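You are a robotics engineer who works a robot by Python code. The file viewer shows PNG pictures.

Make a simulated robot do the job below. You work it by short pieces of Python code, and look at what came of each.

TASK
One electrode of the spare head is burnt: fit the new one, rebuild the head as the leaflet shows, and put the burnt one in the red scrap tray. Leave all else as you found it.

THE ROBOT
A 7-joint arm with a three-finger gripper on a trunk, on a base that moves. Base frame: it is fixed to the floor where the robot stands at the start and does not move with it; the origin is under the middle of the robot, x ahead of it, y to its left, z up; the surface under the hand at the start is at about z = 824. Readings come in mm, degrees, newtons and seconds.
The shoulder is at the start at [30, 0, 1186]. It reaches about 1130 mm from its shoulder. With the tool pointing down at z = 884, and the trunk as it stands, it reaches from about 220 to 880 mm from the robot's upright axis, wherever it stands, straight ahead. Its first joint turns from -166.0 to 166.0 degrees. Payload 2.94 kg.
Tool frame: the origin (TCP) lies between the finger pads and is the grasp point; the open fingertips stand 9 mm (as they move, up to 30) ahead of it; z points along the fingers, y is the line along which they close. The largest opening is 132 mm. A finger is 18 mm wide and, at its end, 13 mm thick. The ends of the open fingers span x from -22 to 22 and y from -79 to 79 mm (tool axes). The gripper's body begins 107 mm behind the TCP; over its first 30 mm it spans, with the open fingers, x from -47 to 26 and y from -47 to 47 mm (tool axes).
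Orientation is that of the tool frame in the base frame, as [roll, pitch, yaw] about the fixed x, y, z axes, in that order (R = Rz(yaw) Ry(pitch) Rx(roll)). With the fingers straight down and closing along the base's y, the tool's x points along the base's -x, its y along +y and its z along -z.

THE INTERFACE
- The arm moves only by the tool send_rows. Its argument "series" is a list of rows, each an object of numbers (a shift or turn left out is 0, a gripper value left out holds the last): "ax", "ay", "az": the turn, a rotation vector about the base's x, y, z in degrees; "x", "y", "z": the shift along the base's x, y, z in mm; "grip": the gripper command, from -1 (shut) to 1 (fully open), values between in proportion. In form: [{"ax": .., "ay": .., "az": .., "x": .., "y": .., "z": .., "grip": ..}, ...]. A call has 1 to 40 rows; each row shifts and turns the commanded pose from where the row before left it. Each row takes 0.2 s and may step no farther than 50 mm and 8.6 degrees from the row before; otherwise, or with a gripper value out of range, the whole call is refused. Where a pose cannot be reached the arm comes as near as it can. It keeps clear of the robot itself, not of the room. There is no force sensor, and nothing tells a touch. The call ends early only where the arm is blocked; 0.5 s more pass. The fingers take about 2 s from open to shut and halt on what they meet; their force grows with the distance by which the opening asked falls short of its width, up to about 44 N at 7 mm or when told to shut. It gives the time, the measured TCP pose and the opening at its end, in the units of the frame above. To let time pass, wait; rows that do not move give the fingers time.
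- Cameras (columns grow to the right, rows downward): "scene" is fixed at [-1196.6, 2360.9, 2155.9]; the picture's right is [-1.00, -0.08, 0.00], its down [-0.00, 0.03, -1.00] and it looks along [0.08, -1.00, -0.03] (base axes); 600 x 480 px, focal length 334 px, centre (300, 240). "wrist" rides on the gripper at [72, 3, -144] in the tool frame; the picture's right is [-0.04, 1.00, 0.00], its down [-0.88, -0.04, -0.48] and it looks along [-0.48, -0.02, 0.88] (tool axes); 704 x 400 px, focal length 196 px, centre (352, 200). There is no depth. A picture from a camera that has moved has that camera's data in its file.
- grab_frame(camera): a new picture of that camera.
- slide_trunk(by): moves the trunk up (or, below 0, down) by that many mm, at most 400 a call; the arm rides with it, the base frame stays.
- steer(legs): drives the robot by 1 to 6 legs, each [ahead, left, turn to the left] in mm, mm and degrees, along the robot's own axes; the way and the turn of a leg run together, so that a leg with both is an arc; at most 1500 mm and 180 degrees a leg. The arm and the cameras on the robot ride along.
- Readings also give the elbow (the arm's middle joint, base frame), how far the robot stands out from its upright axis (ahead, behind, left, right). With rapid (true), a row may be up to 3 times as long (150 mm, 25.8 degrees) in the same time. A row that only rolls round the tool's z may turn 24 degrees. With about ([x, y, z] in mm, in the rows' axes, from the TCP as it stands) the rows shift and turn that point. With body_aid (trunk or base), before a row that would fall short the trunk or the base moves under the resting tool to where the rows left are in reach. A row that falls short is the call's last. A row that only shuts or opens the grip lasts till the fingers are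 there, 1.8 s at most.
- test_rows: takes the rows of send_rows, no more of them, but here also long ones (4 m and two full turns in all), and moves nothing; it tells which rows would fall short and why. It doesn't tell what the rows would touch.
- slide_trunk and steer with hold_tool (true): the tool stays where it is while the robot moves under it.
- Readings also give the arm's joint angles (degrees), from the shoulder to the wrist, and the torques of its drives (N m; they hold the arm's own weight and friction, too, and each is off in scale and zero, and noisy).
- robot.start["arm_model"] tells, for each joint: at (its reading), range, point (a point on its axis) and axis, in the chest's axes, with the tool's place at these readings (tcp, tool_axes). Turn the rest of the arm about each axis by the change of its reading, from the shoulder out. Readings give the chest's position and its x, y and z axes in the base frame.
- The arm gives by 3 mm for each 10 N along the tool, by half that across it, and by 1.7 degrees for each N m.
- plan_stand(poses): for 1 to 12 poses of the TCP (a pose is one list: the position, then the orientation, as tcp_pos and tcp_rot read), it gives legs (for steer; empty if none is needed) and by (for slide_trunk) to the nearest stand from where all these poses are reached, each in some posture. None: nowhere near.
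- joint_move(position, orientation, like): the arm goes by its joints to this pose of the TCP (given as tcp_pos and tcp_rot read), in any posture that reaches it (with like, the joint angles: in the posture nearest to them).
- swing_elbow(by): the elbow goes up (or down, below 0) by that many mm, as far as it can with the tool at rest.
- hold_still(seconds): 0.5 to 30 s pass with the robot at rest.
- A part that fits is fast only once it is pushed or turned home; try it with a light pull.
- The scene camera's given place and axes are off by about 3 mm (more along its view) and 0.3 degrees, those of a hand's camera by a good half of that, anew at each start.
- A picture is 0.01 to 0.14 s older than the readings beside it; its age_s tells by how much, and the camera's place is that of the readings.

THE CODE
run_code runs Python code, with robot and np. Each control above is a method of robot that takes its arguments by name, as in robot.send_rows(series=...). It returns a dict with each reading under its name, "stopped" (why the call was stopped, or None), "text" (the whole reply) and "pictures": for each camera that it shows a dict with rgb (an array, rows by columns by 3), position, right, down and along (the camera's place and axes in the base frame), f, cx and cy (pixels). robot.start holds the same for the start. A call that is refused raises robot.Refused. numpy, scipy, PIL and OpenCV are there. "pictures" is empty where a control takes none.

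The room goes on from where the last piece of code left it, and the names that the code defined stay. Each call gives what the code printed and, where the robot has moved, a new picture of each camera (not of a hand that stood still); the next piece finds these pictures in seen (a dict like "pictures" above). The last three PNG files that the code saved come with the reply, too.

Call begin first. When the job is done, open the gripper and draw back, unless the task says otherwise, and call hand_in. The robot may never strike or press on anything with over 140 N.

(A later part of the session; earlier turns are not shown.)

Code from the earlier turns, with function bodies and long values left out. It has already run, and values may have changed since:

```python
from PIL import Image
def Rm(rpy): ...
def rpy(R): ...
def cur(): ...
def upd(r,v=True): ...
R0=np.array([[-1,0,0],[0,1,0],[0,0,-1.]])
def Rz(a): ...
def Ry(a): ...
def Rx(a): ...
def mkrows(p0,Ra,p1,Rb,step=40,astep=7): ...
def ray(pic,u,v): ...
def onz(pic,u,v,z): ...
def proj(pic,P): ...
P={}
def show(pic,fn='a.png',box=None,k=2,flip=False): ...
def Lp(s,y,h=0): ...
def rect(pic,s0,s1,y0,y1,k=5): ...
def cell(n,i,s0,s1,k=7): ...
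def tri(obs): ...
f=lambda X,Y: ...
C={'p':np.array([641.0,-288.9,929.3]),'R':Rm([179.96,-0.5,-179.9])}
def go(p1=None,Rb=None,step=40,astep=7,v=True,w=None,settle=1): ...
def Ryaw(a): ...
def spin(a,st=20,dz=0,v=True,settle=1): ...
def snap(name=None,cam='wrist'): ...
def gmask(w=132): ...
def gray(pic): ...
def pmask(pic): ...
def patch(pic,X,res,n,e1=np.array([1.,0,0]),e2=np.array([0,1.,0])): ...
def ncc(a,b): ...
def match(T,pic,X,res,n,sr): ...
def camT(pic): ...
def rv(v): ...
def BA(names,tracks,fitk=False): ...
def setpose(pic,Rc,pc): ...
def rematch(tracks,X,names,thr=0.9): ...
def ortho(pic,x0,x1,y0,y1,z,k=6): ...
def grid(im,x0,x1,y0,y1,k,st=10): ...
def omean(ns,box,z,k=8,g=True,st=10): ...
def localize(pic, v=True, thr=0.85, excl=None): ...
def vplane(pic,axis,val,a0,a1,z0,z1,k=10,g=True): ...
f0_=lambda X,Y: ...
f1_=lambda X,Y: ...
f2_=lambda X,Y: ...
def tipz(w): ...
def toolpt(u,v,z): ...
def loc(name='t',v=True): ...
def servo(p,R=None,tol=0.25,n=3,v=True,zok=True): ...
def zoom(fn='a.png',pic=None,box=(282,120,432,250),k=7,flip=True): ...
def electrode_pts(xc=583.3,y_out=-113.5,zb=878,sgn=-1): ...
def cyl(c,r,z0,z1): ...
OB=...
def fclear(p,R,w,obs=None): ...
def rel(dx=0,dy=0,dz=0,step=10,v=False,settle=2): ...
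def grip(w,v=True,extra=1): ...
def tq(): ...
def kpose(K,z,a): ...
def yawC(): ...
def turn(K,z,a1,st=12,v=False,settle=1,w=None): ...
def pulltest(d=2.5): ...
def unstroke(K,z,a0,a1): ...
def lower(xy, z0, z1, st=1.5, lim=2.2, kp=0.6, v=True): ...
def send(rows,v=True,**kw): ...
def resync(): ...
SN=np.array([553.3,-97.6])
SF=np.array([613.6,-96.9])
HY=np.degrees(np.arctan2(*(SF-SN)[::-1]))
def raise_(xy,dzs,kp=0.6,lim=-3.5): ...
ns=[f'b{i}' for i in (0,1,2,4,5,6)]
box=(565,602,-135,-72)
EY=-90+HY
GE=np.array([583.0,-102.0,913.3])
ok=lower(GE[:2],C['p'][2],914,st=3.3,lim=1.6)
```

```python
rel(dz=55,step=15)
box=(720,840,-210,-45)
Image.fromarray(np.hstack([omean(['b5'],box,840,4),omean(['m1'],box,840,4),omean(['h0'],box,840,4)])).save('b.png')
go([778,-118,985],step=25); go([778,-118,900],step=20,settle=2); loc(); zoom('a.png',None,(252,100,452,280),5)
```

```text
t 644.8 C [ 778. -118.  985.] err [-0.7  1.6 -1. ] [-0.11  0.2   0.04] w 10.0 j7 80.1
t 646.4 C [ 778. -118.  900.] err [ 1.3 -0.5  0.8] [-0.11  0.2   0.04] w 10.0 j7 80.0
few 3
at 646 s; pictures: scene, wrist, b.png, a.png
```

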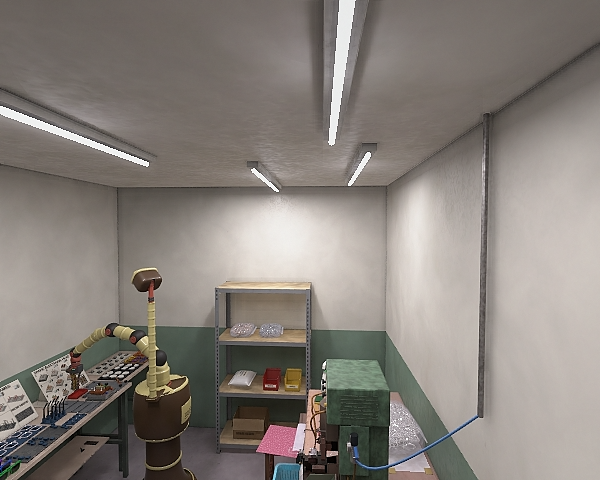

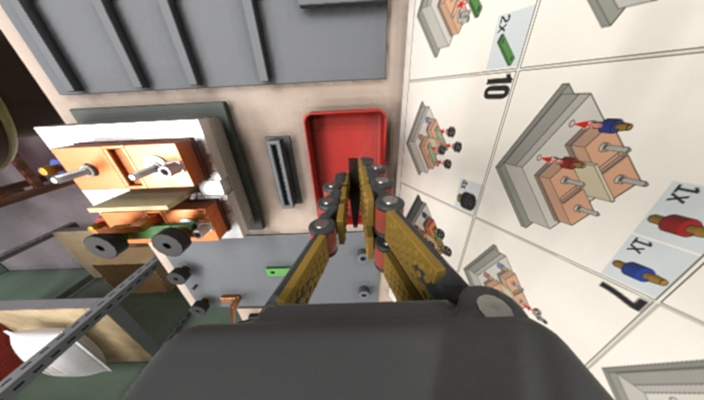

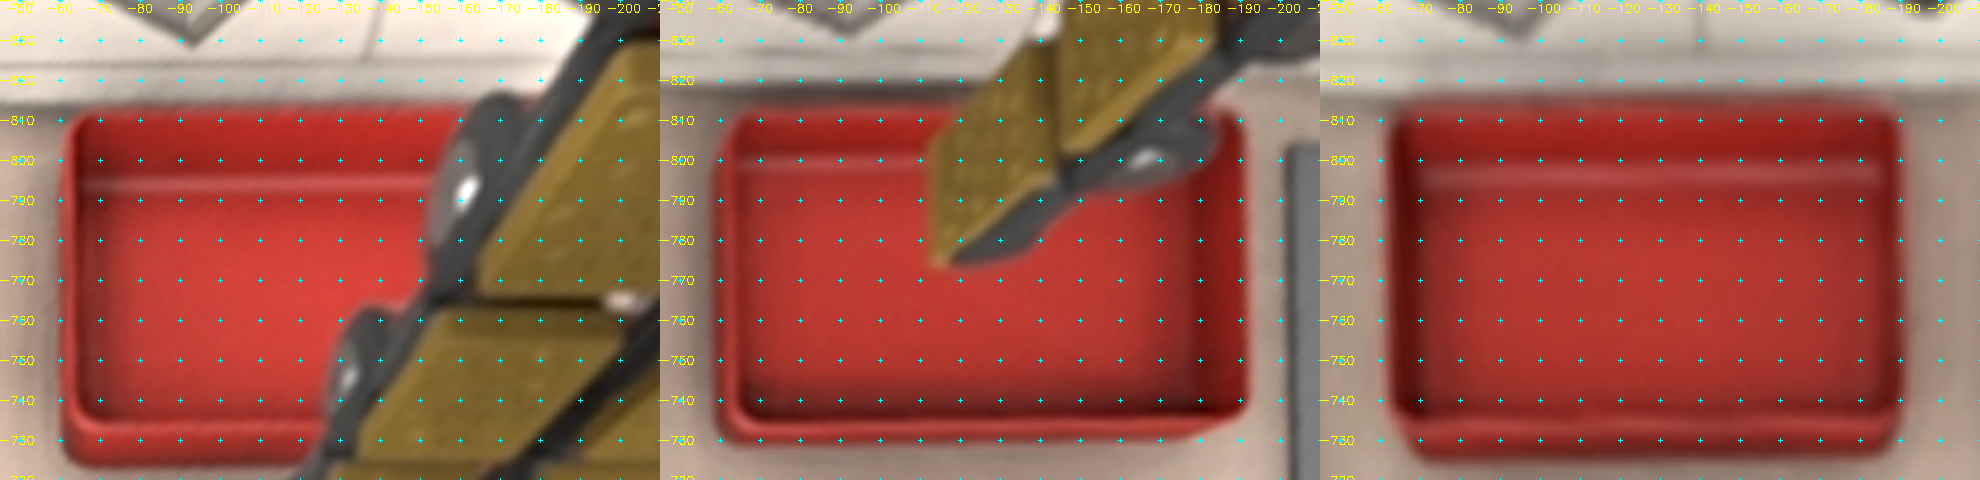

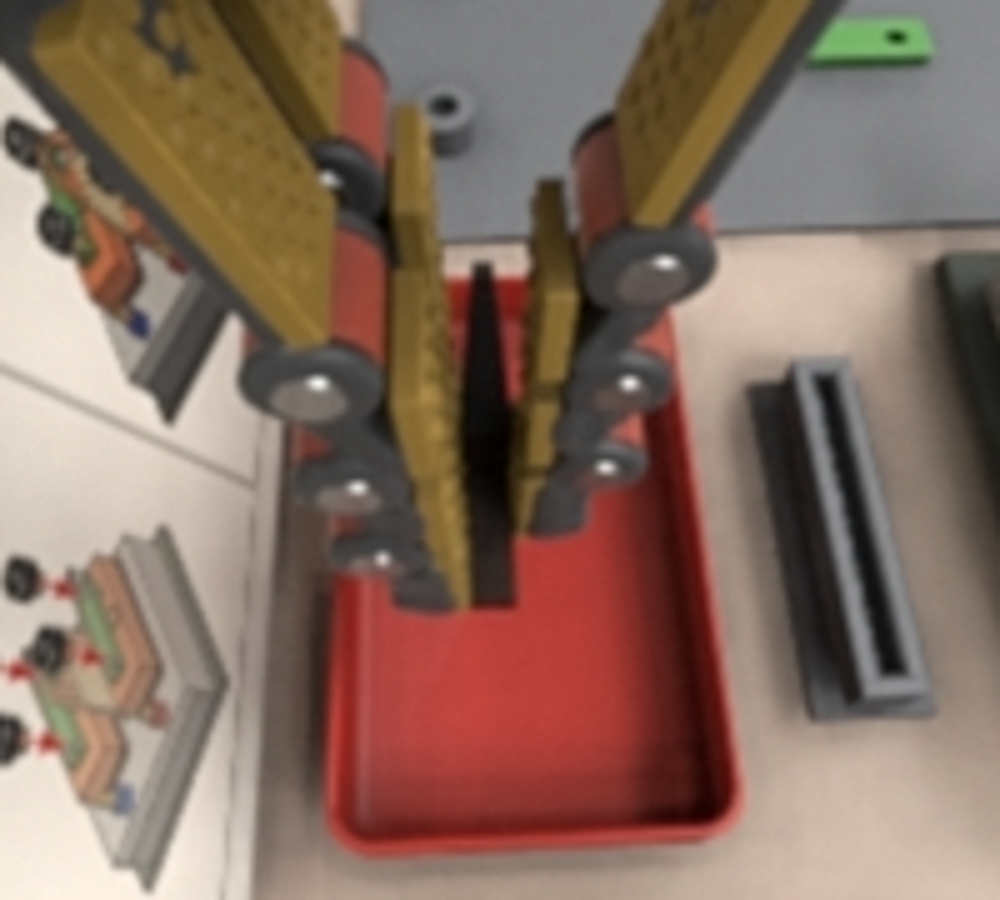

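```python
go([772,-124,880],step=10); go([772,-124,867],step=5,settle=2)
for z in np.arange(865.5,856,-1.5):
    r=go([772,-124,z],v=False,settle=2); print(z,'lag',round(r['tcp_pos'][2]-z,1),tq()[1:4])
    if r['tcp_pos'][2]-z>2.2: break
snap('t'); zoom('a.png',None,(252,100,452,280),5)
```

```text
t 647.6 C [ 772. -124.  880.] err [2.5 0.1 0.4] [-0.11  0.2   0.04] w 10.0 j7 79.5
t 648.7 C [ 772. -124.  867.] err [1.7 0.2 0.9] [-0.11  0.2   0.04] w 10.0 j7 79.5
865.5 lag -1.0 [-32.97, -38.06, -11.17]
864.0 lag 0.7 [-32.98, -38.04, -11.1]
862.5 lag -0.2 [-33.25, -37.81, -11.29]
861.0 lag 0.4 [-33.28, -38.14, -11.25]
859.5 lag -0.2 [-31.94, -36.43, -10.41]
858.0 lag 1.3 [-30.31, -36.3, -10.79]
856.5 lag 2.7 [-28.39, -33.34, -9.45]
at 654 s; pictures: scene, wrist, a.png
```

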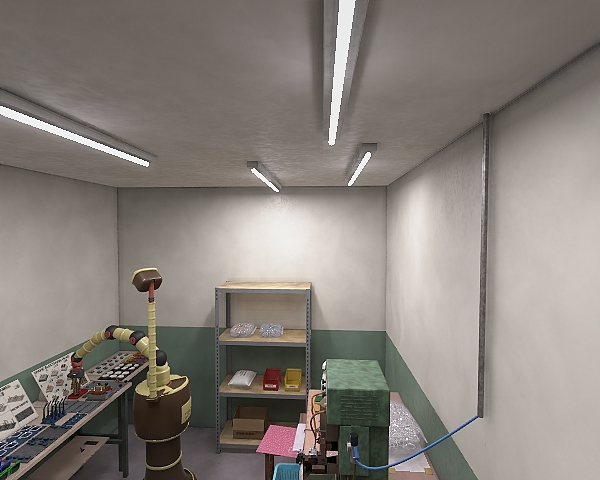

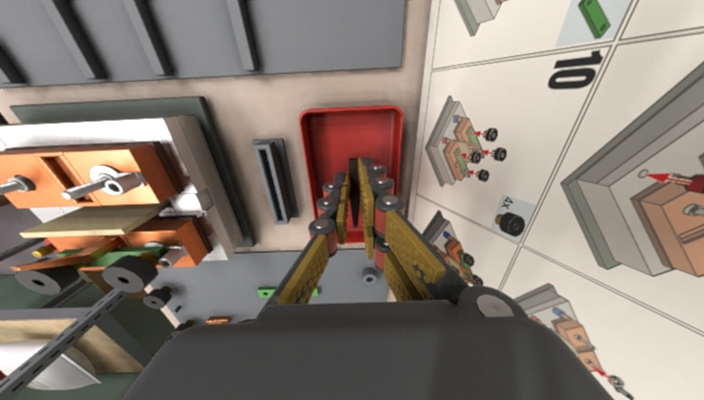

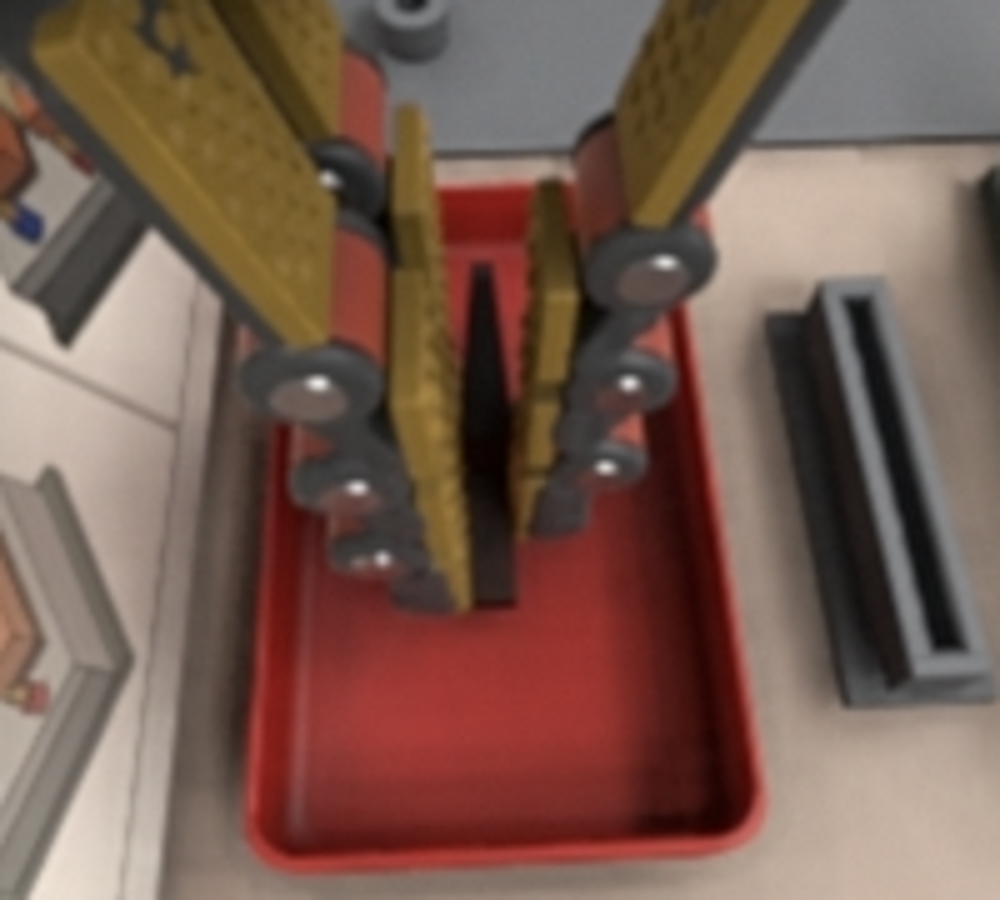

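```python
go([772,-124,859.6],v=False,settle=2); grip(22); rel(dz=60,step=12); snap('tray1'); zoom('c.png',P['tray1'],(252,60,452,240),4)
go([740,-115,990],step=25); go([583,-100,990])
go([583,-110,965],settle=2); loc('p0'); go([583,-100,985],Ryaw(-30)); go([600,-97,965],Ryaw(0),settle=2); loc('p1')
box=(565,602,-125,-72)
Image.fromarray(np.hstack([omean([n],box,z,10,st=5) for n,z in (('p0',880),('p1',880))])).save('b.png')
go([600,-97,990]); go([580,-330,985]); go([568,-345,925],step=20,settle=2); loc('n0')
go([610,-345,925],settle=2); loc('n1')
box=(540,600,-360,-330)
Image.fromarray(np.hstack([omean([n],box,z,12,st=5) for n,z in (('n0',831),('n1',831),('e1',831),('n0',847))])).save('a.png')
```

```text
grip 22 -> 21.5 t 655.6
t 659.0 C [ 740. -115.  990.] err [2.  1.3 0.1] [-0.21  0.    0.14] w 21.5 j7 79.9
t 660.6 C [ 583. -100.  990.] err [0.6 0.2 0.4] [-0.21 -0.1   0.14] w 21.5 j7 78.6
t 661.7 C [ 583. -110.  965.] err [ 0.1 -2.7 -0.1] [-0.21  0.    0.14] w 21.5 j7 77.4
loc n 14 med 0.26 tcp [ 582.74 -111.82  966.02] -C [-0.26 -1.82  1.02] tilt z [0.1  0.13] yaw -89.28
t 664.1 C [ 583. -100.  985.] err [0.  0.2 1.2] [-0.32 -0.16 -0.2 ] w 21.5 j7 20.0
t 665.6 C [600. -97. 965.] err [0.9 0.4 0.2] [-0.1  0.  -0. ] w 21.5 j7 -9.6
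loc n 68 med 0.17 tcp [600.31 -96.6  965.87] -C [0.31 0.4  0.87] tilt z [-0.02 -0.11] yaw 0.04
t 666.6 C [600. -97. 990.] err [ 0.2 -0.6  2.5] [-0.1  0.  -0.1] w 21.5 j7 -9.6
t 668.5 C [ 580. -330.  985.] err [-1.2  0.8  3.7] [-0.1  0.  -0.1] w 21.5 j7 -31.0
t 670.5 C [ 568. -345.  925.] err [0.1 0.1 1.7] [-0.1  0.  -0.1] w 21.5 j7 -32.6
loc n 39 med 0.22 tcp [ 567.86 -346.64  926.54] -C [-0.14 -1.64  1.54] tilt z [-0.   -0.09] yaw -0.15
t 671.6 C [ 610. -345.  925.] err [ 0.3 -0.6  2.5] [ 0.2 -0.3 -0.1] w 21.5 j7 -31.1
loc n 49 med 0.27 tcp [ 610.17 -346.51  927.12] -C [ 0.17 -1.51  2.12] tilt z [0.2  0.08] yaw -0.12
at 672 s; pictures: scene, wrist, c.png, b.png, a.png
```

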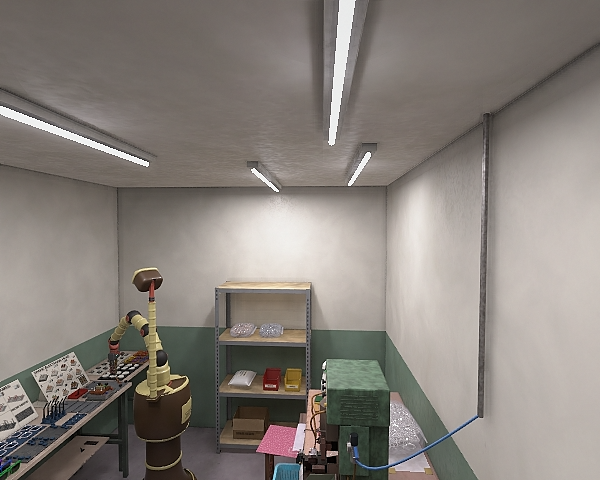

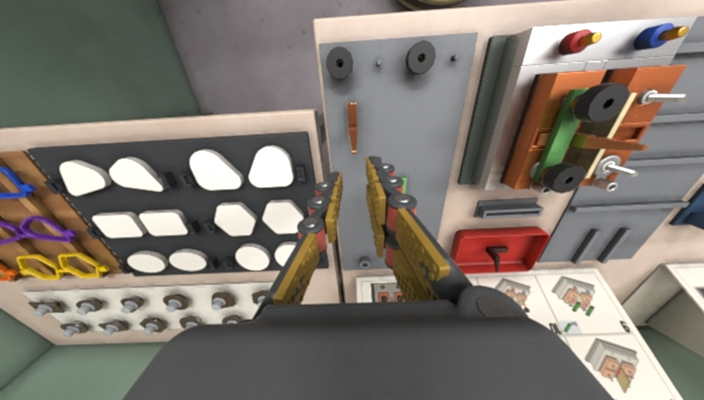

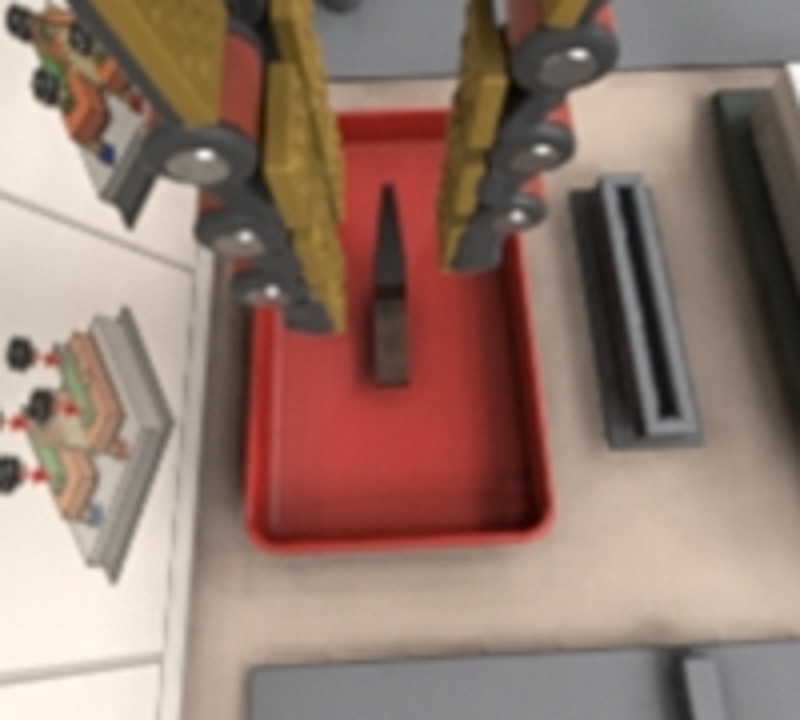

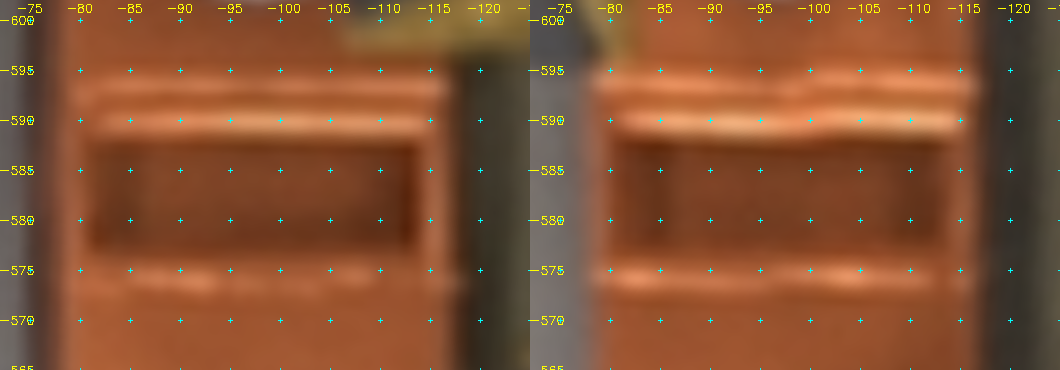

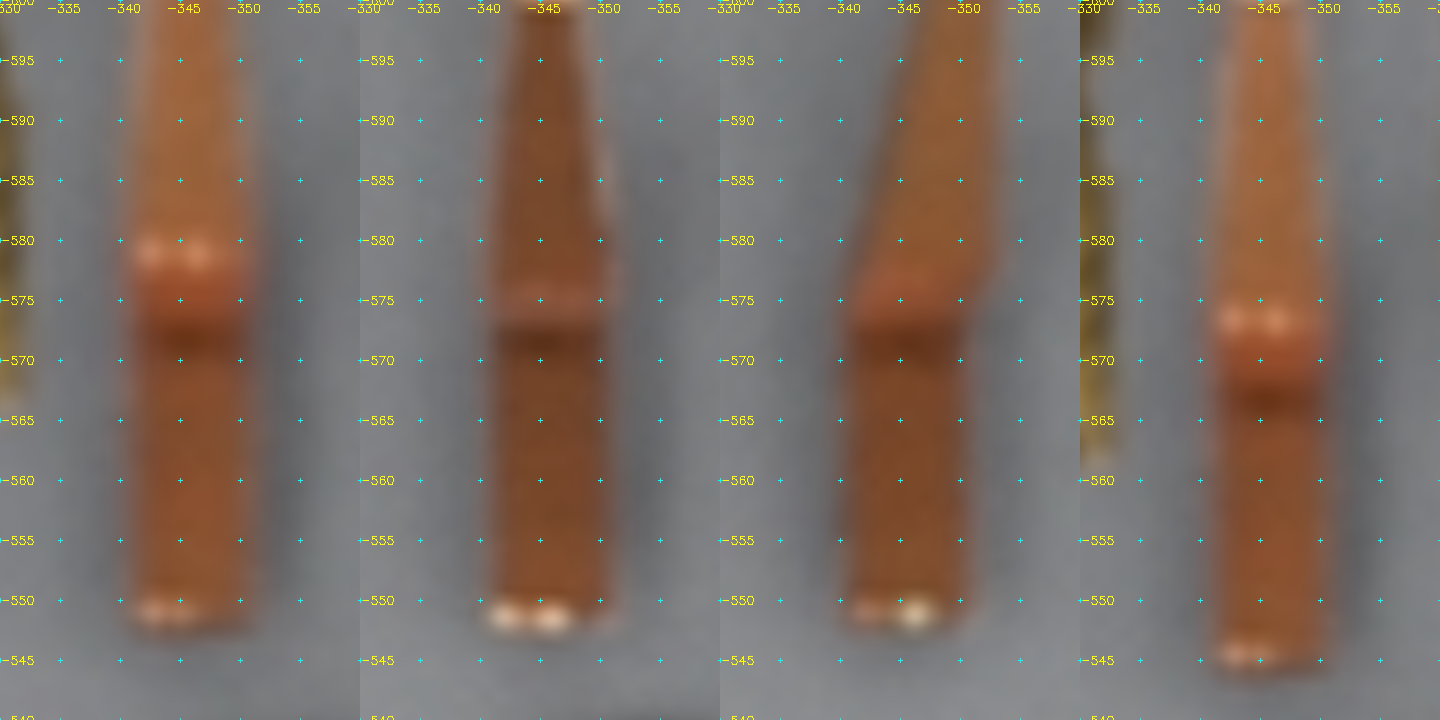

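```python
GN=np.array([567.6,-346.05,859.0])
go([GN[0],GN[1]+1.3,925],Ryaw(0.5)); go([GN[0],GN[1]+1.3,903],step=10,settle=2); servo([*GN[:2],904],Ryaw(0.5),tol=0.5,n=2)
rel(dz=-25,step=7); servo([*GN[:2],879],Ryaw(0.5),tol=0.5,n=2)
zoff=P['t']['Tp'][2]-C['p'][2]; print(zoff)
lower(GN[:2],C['p'][2],GN[2]-zoff,st=4,lim=zoff+2.2)
servo(GN,Ryaw(0.5),tol=0.4,n=3); loc('ng0'); zoom('a.png',P['ng0'])
```

```text
t 672.6 C [ 567.6 -344.8  925. ] err [ 2.5 -0.6  1. ] [ 0.2 -0.1 -0.1] w 21.5 j7 -33.5
t 673.8 C [ 567.6 -344.8  903. ] err [1.  1.2 1.1] [ 0.1 -0.1 -0.1] w 21.5 j7 -33.4
servo 1 at [ 567.26 -345.9   903.78] err [-0.34  0.15 -0.22] rot [ 0.14 -0.08 -0.1 ] C [ 566.75 -345.95  903.53]
servo 2 at [ 567.76 -345.94  879.45] err [0.16 0.11 0.45] rot [ 0.11 -0.08 -0.08] C [ 567.82 -344.78  878.27]
1.1781195057806144
z 875.38 lag 1.11 xy err [0.09 0.19] Cxy [0.22 1.27] tq [-27.11, -34.77, -9.56]
z 870.1 lag -0.17 xy err [ 0.71 -0.23] Cxy [0.22 1.27] tq [-27.99, -34.56, -9.08]
z 866.37 lag 0.1 xy err [ 0.45 -0.31] Cxy [-0.2   1.27] tq [-27.84, -34.35, -8.91]
z 862.48 lag 0.21 xy err [0.24 0.73] Cxy [-0.47  1.46] tq [-27.87, -34.58, -9.01]
z 858.5 lag 0.23 xy err [0.07 0.73] Cxy [-0.47  1.02] tq [-27.91, -34.35, -8.84]
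z 857.71 lag -0.12 xy err [-0.13 -0.32] Cxy [-0.47  0.58] tq [-28.22, -34.37, -8.82]
servo 1 at [ 567.3  -346.19  858.99] err [-0.3  -0.14 -0.01] rot [ 0.16 -0.02 -0.08] C [ 567.27 -345.17  859.13]
loc n 30 med 0.42 tcp [ 567.3  -346.18  858.99] -C [ 0.03 -1.01 -0.13] tilt z [0.02 0.16] yaw 0.42
at 682 s; pictures: scene, wrist, a.png
```

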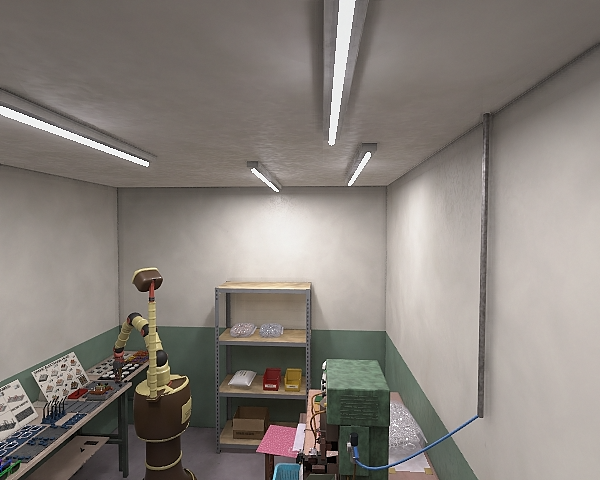

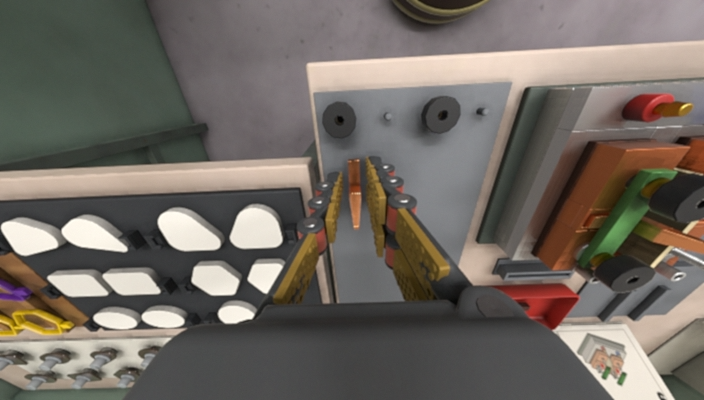

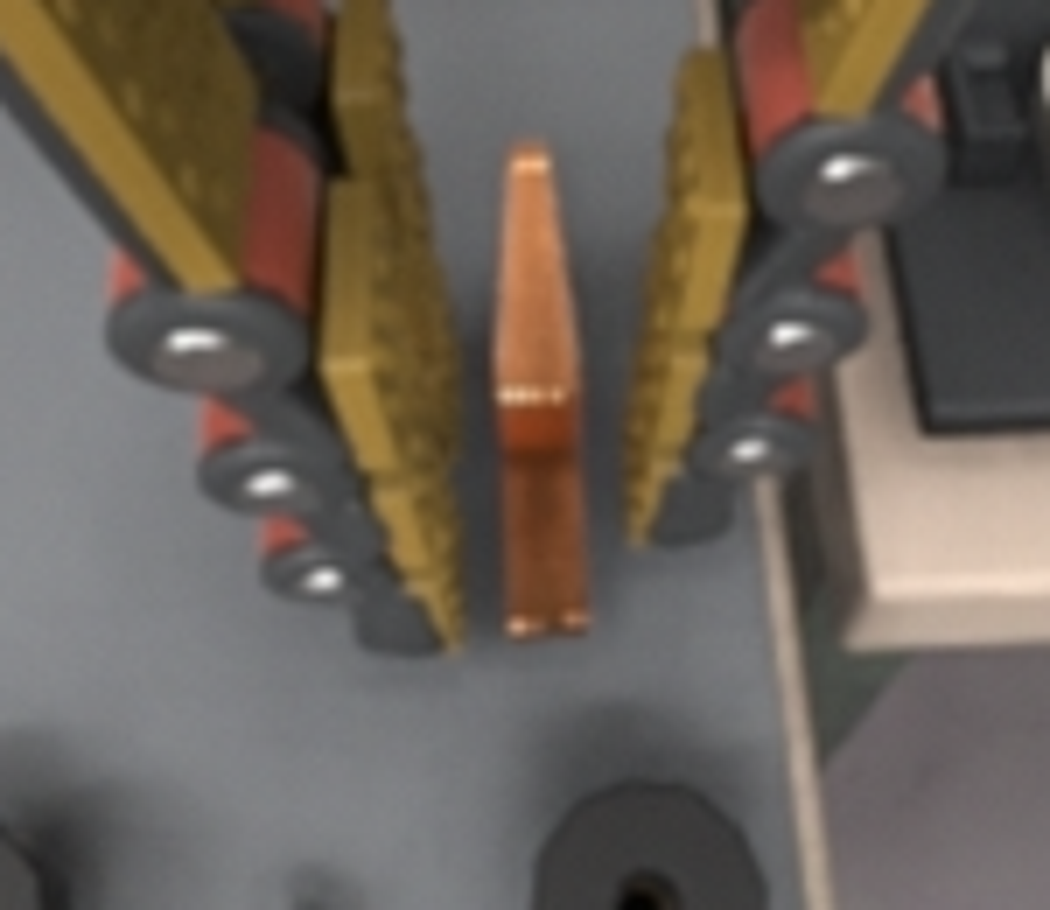

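```python
grip(0,extra=2); loc('ng1'); rel(dz=10,step=4); rel(dz=40,step=12); loc('ng2')
def crop(pic,box,k): return np.array(Image.fromarray(pic['rgb']).crop(box).resize(((box[2]-box[0])*k,(box[3]-box[1])*k),Image.BICUBIC).rotate(180))
box=(334,150,374,235)
ims=[crop(P[n],box,11) for n in ('bg2','ng1','ng2')]
ims[0]=np.clip((ims[0]/255.)**0.6*255,0,255).astype(np.uint8)
Image.fromarray(np.hstack(ims)).save('a.png')
```

```text
grip 0 -> 10.0 t 683.9
loc n 30 med 0.4 tcp [ 567.22 -346.22  859.03] -C [-0.05 -1.04 -0.1 ] tilt z [-0.05  0.2 ] yaw 0.42
loc n 40 med 0.26 tcp [ 567.99 -346.46  910.44] -C [ 0.72 -1.29  1.32] tilt z [0.01 0.18] yaw 0.42
at 687 s; pictures: scene, wrist, a.png
```

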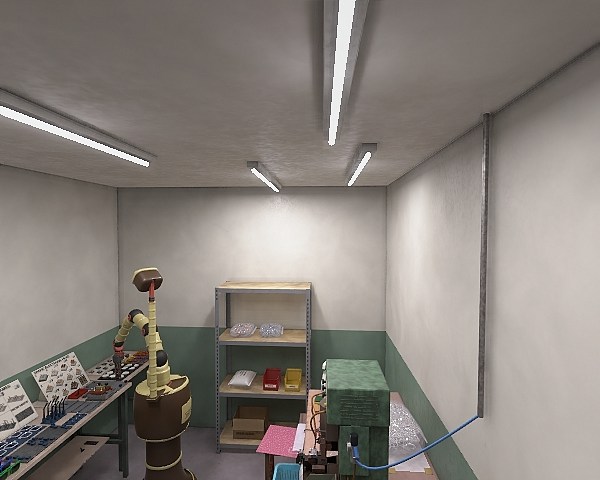

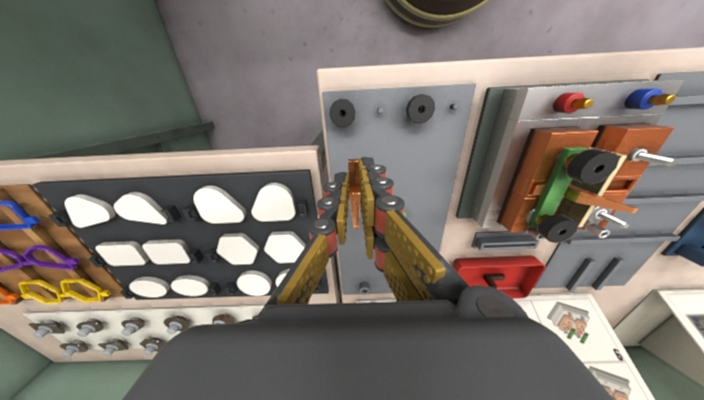

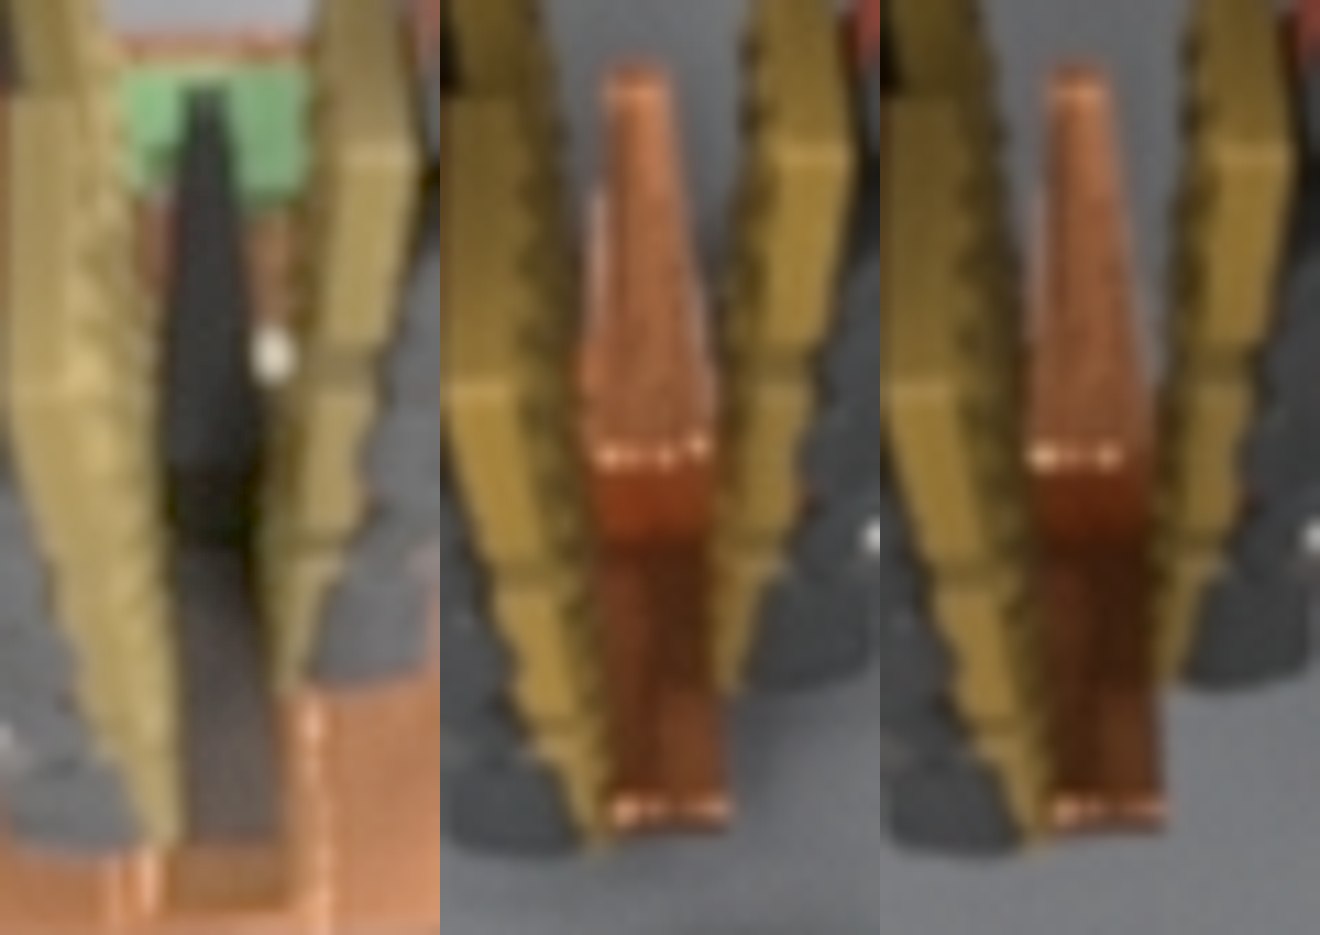

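```python
GI=np.array([582.85,-101.15])
go([567,-345,995],step=25); go([583,-200,995],Ryaw(-45)); go([*GI,995],Ryaw(EY)); go([*GI,968],step=12,settle=2); servo([*GI,968],Ryaw(EY),tol=0.5,n=2)
rel(dz=-28,step=7); servo([*GI,940],Ryaw(EY),tol=0.5,n=2)
rel(dz=-17,step=5); servo([*GI,923],Ryaw(EY),tol=0.35,n=4); zoom()
```

```text
t 688.2 C [ 567. -345.  995.] err [ 0.4 -2.   1.9] [ 0.2  0.  -0.1] w 10.0 j7 -33.6
t 690.2 C [ 583. -200.  995.] err [ 2.2 -0.7  0.1] [-0.07  0.07 -0.1 ] w 10.0 j7 25.0
t 693.0 C [ 582.8 -101.2  995. ] err [ 0.5 -1.6  0.2] [-0.1  -0.    0.13] w 10.0 j7 78.7
t 694.1 C [ 582.8 -101.2  968. ] err [ 0.3 -0.8  2.4] [-0.1  -0.1   0.13] w 10.0 j7 78.8
servo 2 at [ 582.54 -100.59  968.51] err [-0.31  0.56  0.51] rot [-0.1   0.02  0.18] C [ 583.23 -101.14  968.12]
servo 2 at [ 582.35 -102.3   940.05] err [-0.5  -1.15  0.05] rot [-0.09  0.    0.18] C [ 582.8  -101.34  939.47]
servo 1 at [ 582.64 -101.11  922.68] err [-0.21  0.04 -0.32] rot [-0.1   0.    0.17] C [ 583.04 -100.29  921.63]
at 701 s; pictures: scene, wrist, a.png
```

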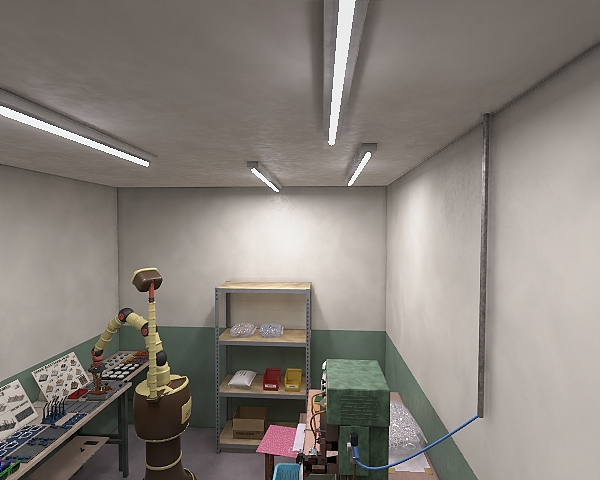

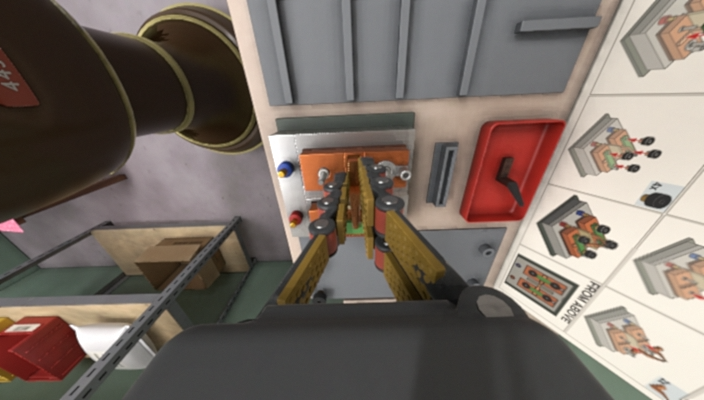

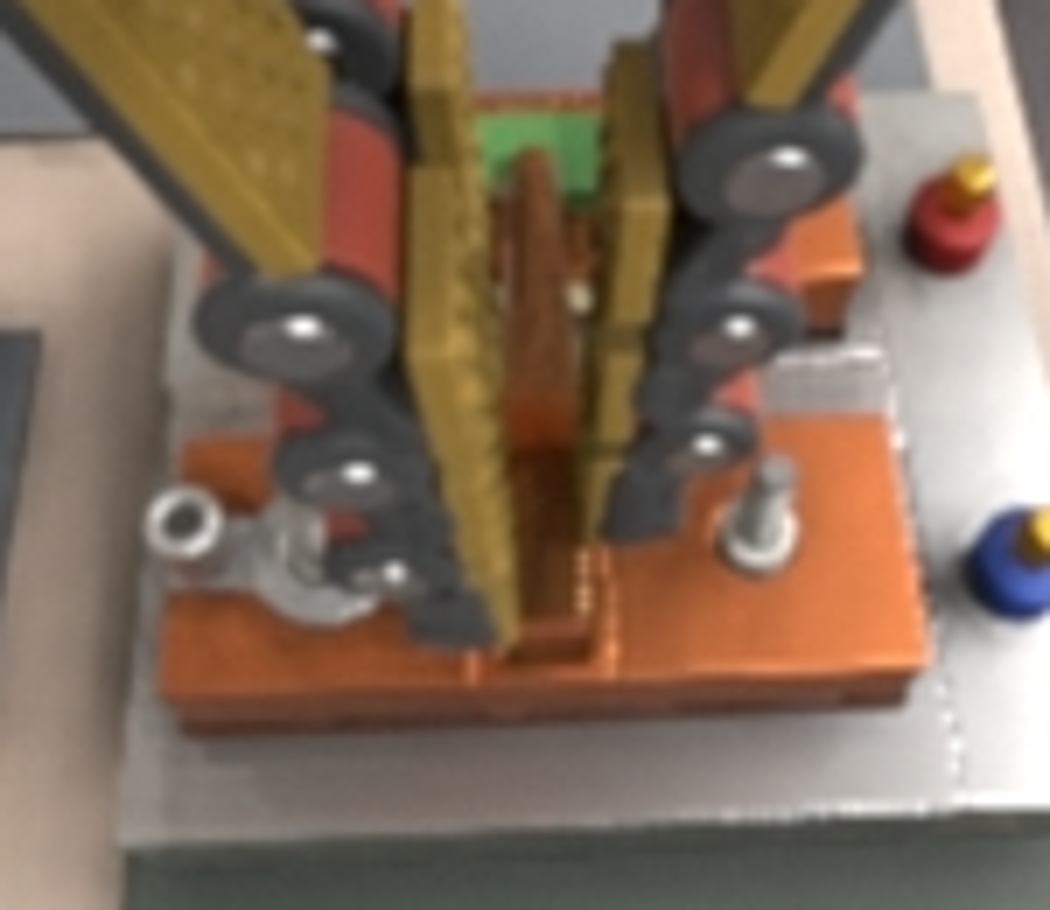

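```python
ok=lower(GI,C['p'][2],909.5,st=1.3,lim=2.6,kp=0.5); loc('ni0'); zoom('a.png',P['ni0'])
```

```text
z 921.83 lag 1.5 xy err [-0.35 -0.03] Cxy [0.19 0.86] tq [-23.64, -33.21, -9.14]
z 919.51 lag 0.48 xy err [-0.14  0.17] Cxy [0.37 0.86] tq [-23.96, -33.03, -8.53]
z 918.08 lag 0.36 xy err [-0.28  1.36] Cxy [0.37 0.86] tq [-23.51, -33.5, -8.91]
z 917.09 lag 0.67 xy err [0.1  0.07] Cxy [0.37 0.18] tq [-24.09, -33.37, -8.63]
z 915.35 lag 0.22 xy err [0.1  0.32] Cxy [0.37 0.18] tq [-24.07, -33.48, -8.59]
z 914.83 lag 1.01 xy err [0.19 0.37] Cxy [0.37 0.02] tq [-24.28, -32.96, -8.86]
z 913.83 lag 1.31 xy err [ 0.27 -0.15] Cxy [ 0.37 -0.16] tq [-24.13, -32.68, -8.57]
z 912.28 lag 1.05 xy err [ 0.1  -0.49] Cxy [ 0.37 -0.16] tq [-24.31, -33.3, -8.82]
z 911.84 lag 1.91 xy err [0.21 0.28] Cxy [0.37 0.08] tq [-23.15, -31.78, -8.04]
z 912.0 lag 2.5 xy err [0.39 0.33] Cxy [0.37 0.08] tq [-21.76, -30.89, -8.18]
loc n 11 med 0.31 tcp [ 583.24 -100.82  912.  ] -C [0.02 0.25 2.5 ] tilt z [ 0.01 -0.1 ] yaw -89.19
at 708 s; pictures: scene, wrist, a.png
```

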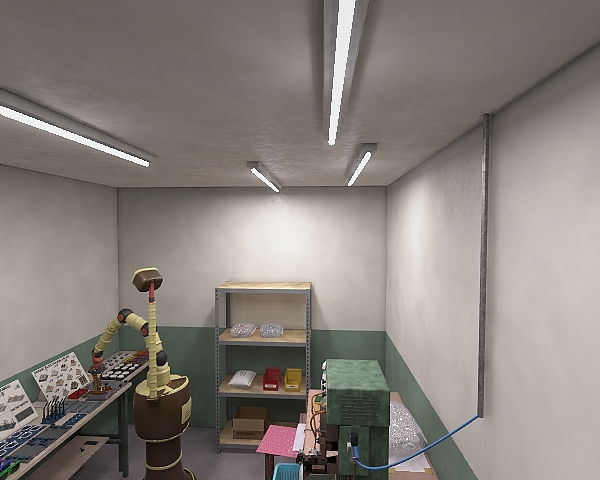

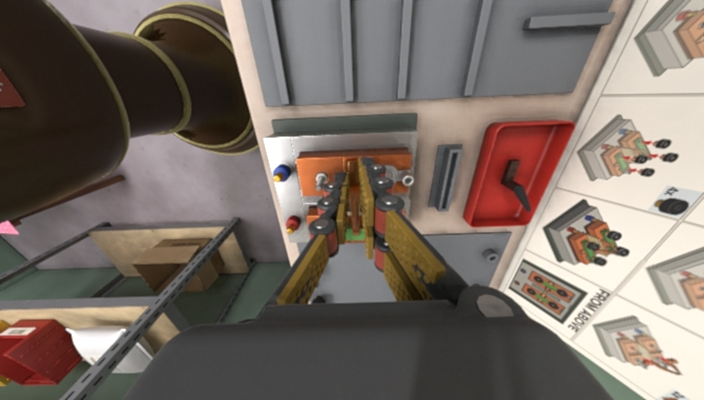

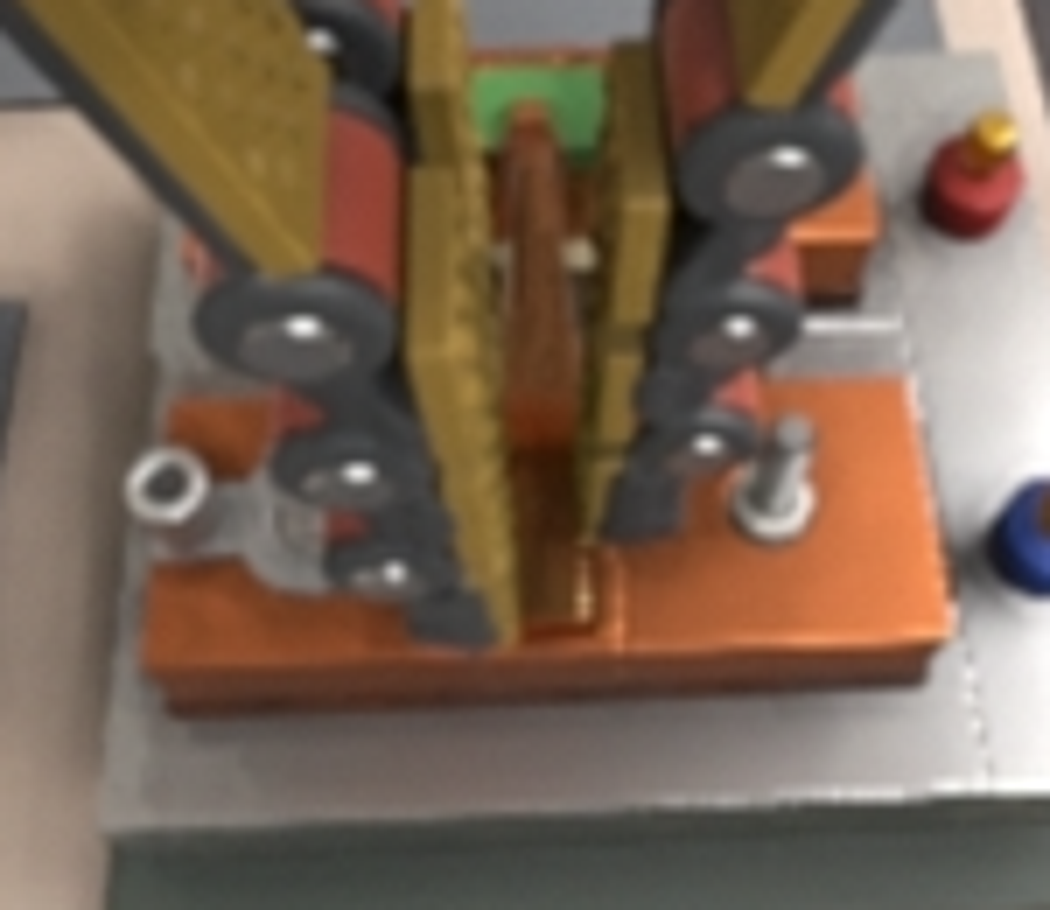

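```python
rel(dz=1.6); grip(16); rel(dz=20,step=4); rel(dz=35,step=10); loc('v0')
go([583,-100,985],w=132); go([583,-100,950],Ryaw(-90),settle=2); loc('v1')
go([583,-127,990],Ryaw(-20)); go([560,-128,990],Ry(-20)@R0,settle=2); loc('v2')
Image.fromarray(np.vstack([vplane(P[n],'x',583.3,-85,-170,880,935,12) for n in ('v2',)])).save('a.png')
box=(565,602,-135,-72)
Image.fromarray(np.hstack([omean([n],box,884,10,st=5) for n in ('v1','b5')])).save('b.png')
```

```text
grip 16 -> 15.5 t 709.5
loc n 13 med 0.36 tcp [ 583.3  -100.89  967.3 ] -C [0.08 0.18 1.2 ] tilt z [-0.03 -0.1 ] yaw -89.15
t 713.8 C [ 583. -100.  985.] err [ 0.5 -0.2  0.4] [-0.2  -0.    0.13] w 92.3 j7 79.0
t 715.1 C [ 583. -100.  950.] err [-0.2  0.   1.1] [-0.1  0.  -0.1] w 131.9 j7 79.8
loc n 16 med 0.27 tcp [ 582.73 -100.39  951.03] -C [-0.27 -0.39  1.03] tilt z [ 0.02 -0.07] yaw -90.06
t 717.6 C [ 583. -127.  990.] err [0.4 0.1 2.5] [ 0.09 -0.03  0.3 ] w 131.9 j7 6.3
t 719.3 C [ 560. -128.  990.] err [ 1.3 -0.6  0.4] [-0.09 -0.1  -0.03] w 131.9 j7 -33.8
loc n 74 med 0.16 tcp [ 560.88 -129.11  991.18] -C [ 0.88 -1.11  1.18] tilt z [19.71 -0.07] yaw -0.02
at 719 s; pictures: scene, wrist, a.png, b.png
```

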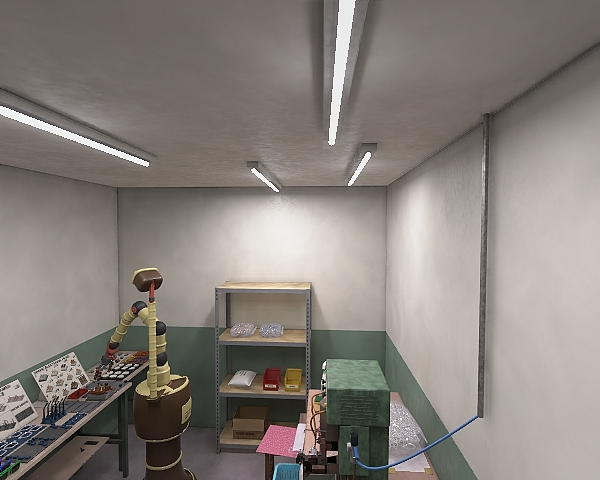

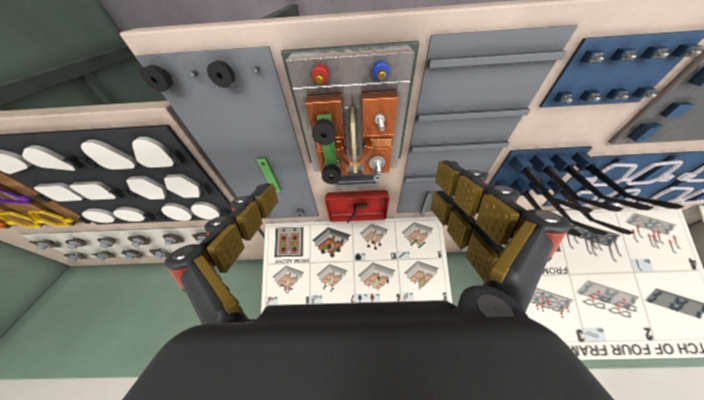

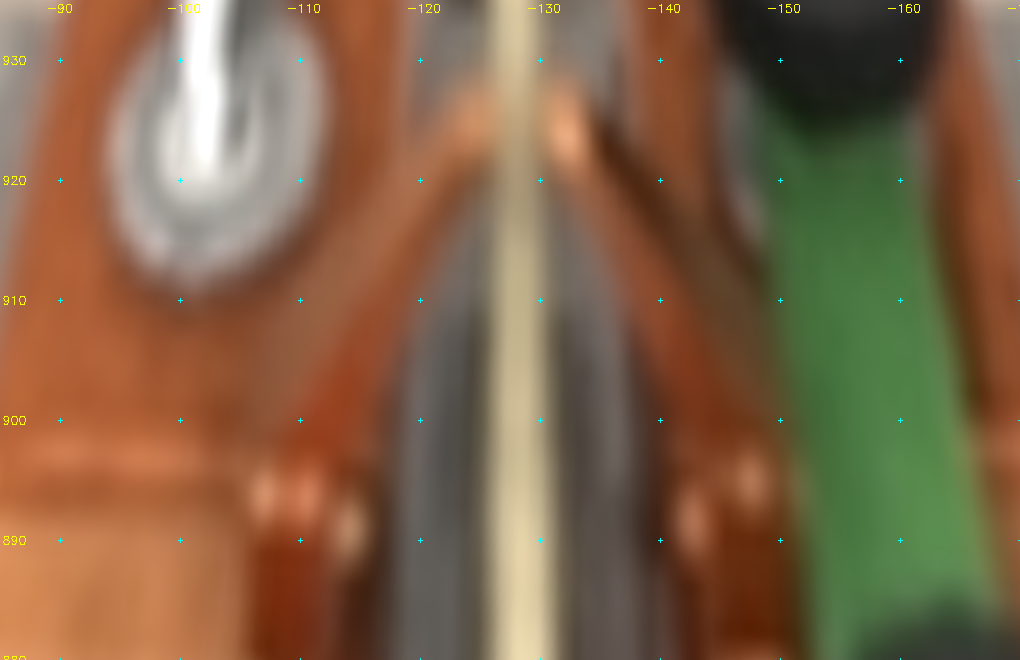

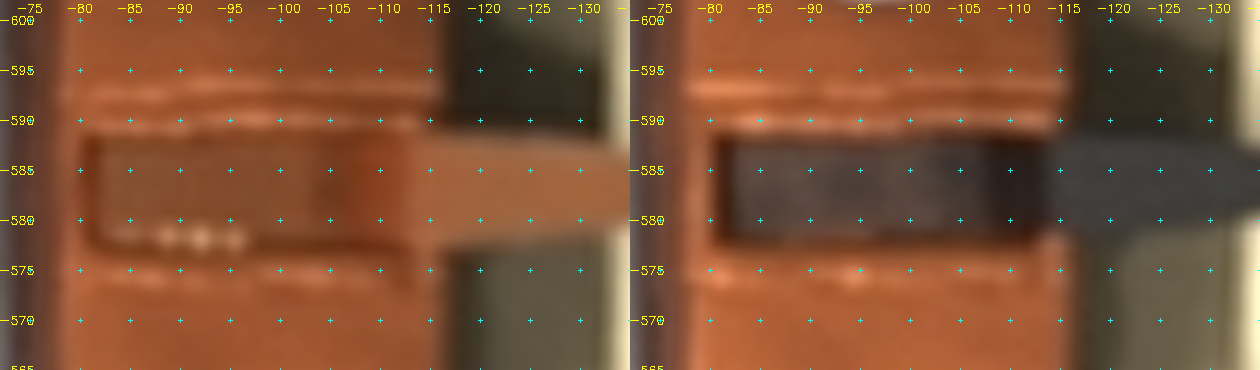

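```python
GS=np.array([660.0,-285.2,853.3])
go([600,-200,995],Ryaw(0.85),w=24); go([*GS[:2],960]); go([*GS[:2],890],step=20,settle=2); servo([*GS[:2],890],Ryaw(0.85),tol=0.6,n=2); loc('sp2')
Image.fromarray(np.hstack([omean([n],(630,730,-300,-270),831,9,st=5) for n in ('sp2','sp1','sp0')])).save('b.png')
rel(dz=-28,step=8); servo([*GS[:2],862],Ryaw(0.85),tol=0.5,n=2)
zoff=P['t']['Tp'][2]-C['p'][2]; print(zoff)
lower(GS[:2],C['p'][2],GS[2]+1-zoff,st=2.6,lim=zoff+2.2)
servo(GS,Ryaw(0.85),tol=0.4,n=3); zoom('a.png')
```

```text
t 721.7 C [ 600. -200.  995.] err [ 1.  -2.   1.1] [ 0.1  -0.1   0.15] w 24.4 j7 -20.8
t 723.1 C [ 660.  -285.2  960. ] err [-2.3 -2.4 -0.5] [ 0.2  -0.1   0.15] w 24.4 j7 -25.9
t 724.5 C [ 660.  -285.2  890. ] err [ 0.7 -1.2  0.3] [ 0.2  -0.1   0.15] w 24.4 j7 -25.7
servo 1 at [ 659.73 -285.39  890.18] err [-0.27 -0.19  0.18] rot [ 0.11 -0.04  0.11] C [ 660.12 -283.91  890.88]
loc n 46 med 0.22 tcp [ 659.73 -285.38  890.19] -C [-0.38 -1.48 -0.7 ] tilt z [0.05 0.1 ] yaw 0.96
servo 1 at [ 660.04 -285.22  861.9 ] err [ 0.04 -0.02 -0.1 ] rot [ 0.12 -0.05  0.13] C [ 659.78 -282.73  861.9 ]
-0.0068820518258689845
z 859.85 lag 0.55 xy err [ 0.19 -0.28] Cxy [-0.22  2.47] tq [-30.06, -35.91, -9.92]
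z 856.82 lag 0.12 xy err [0.09 0.95] Cxy [-0.22  2.47] tq [-30.25, -35.72, -9.9]
z 855.01 lag 0.7 xy err [0.12 0.03] Cxy [-0.22  1.9 ] tq [-30.37, -35.79, -9.94]
servo 1 at [ 659.88 -284.88  853.08] err [-0.12  0.32 -0.22] rot [ 0.08 -0.01  0.1 ] C [ 659.66 -283.33  852.59]
at 730 s; pictures: scene, wrist, b.png, a.png
```

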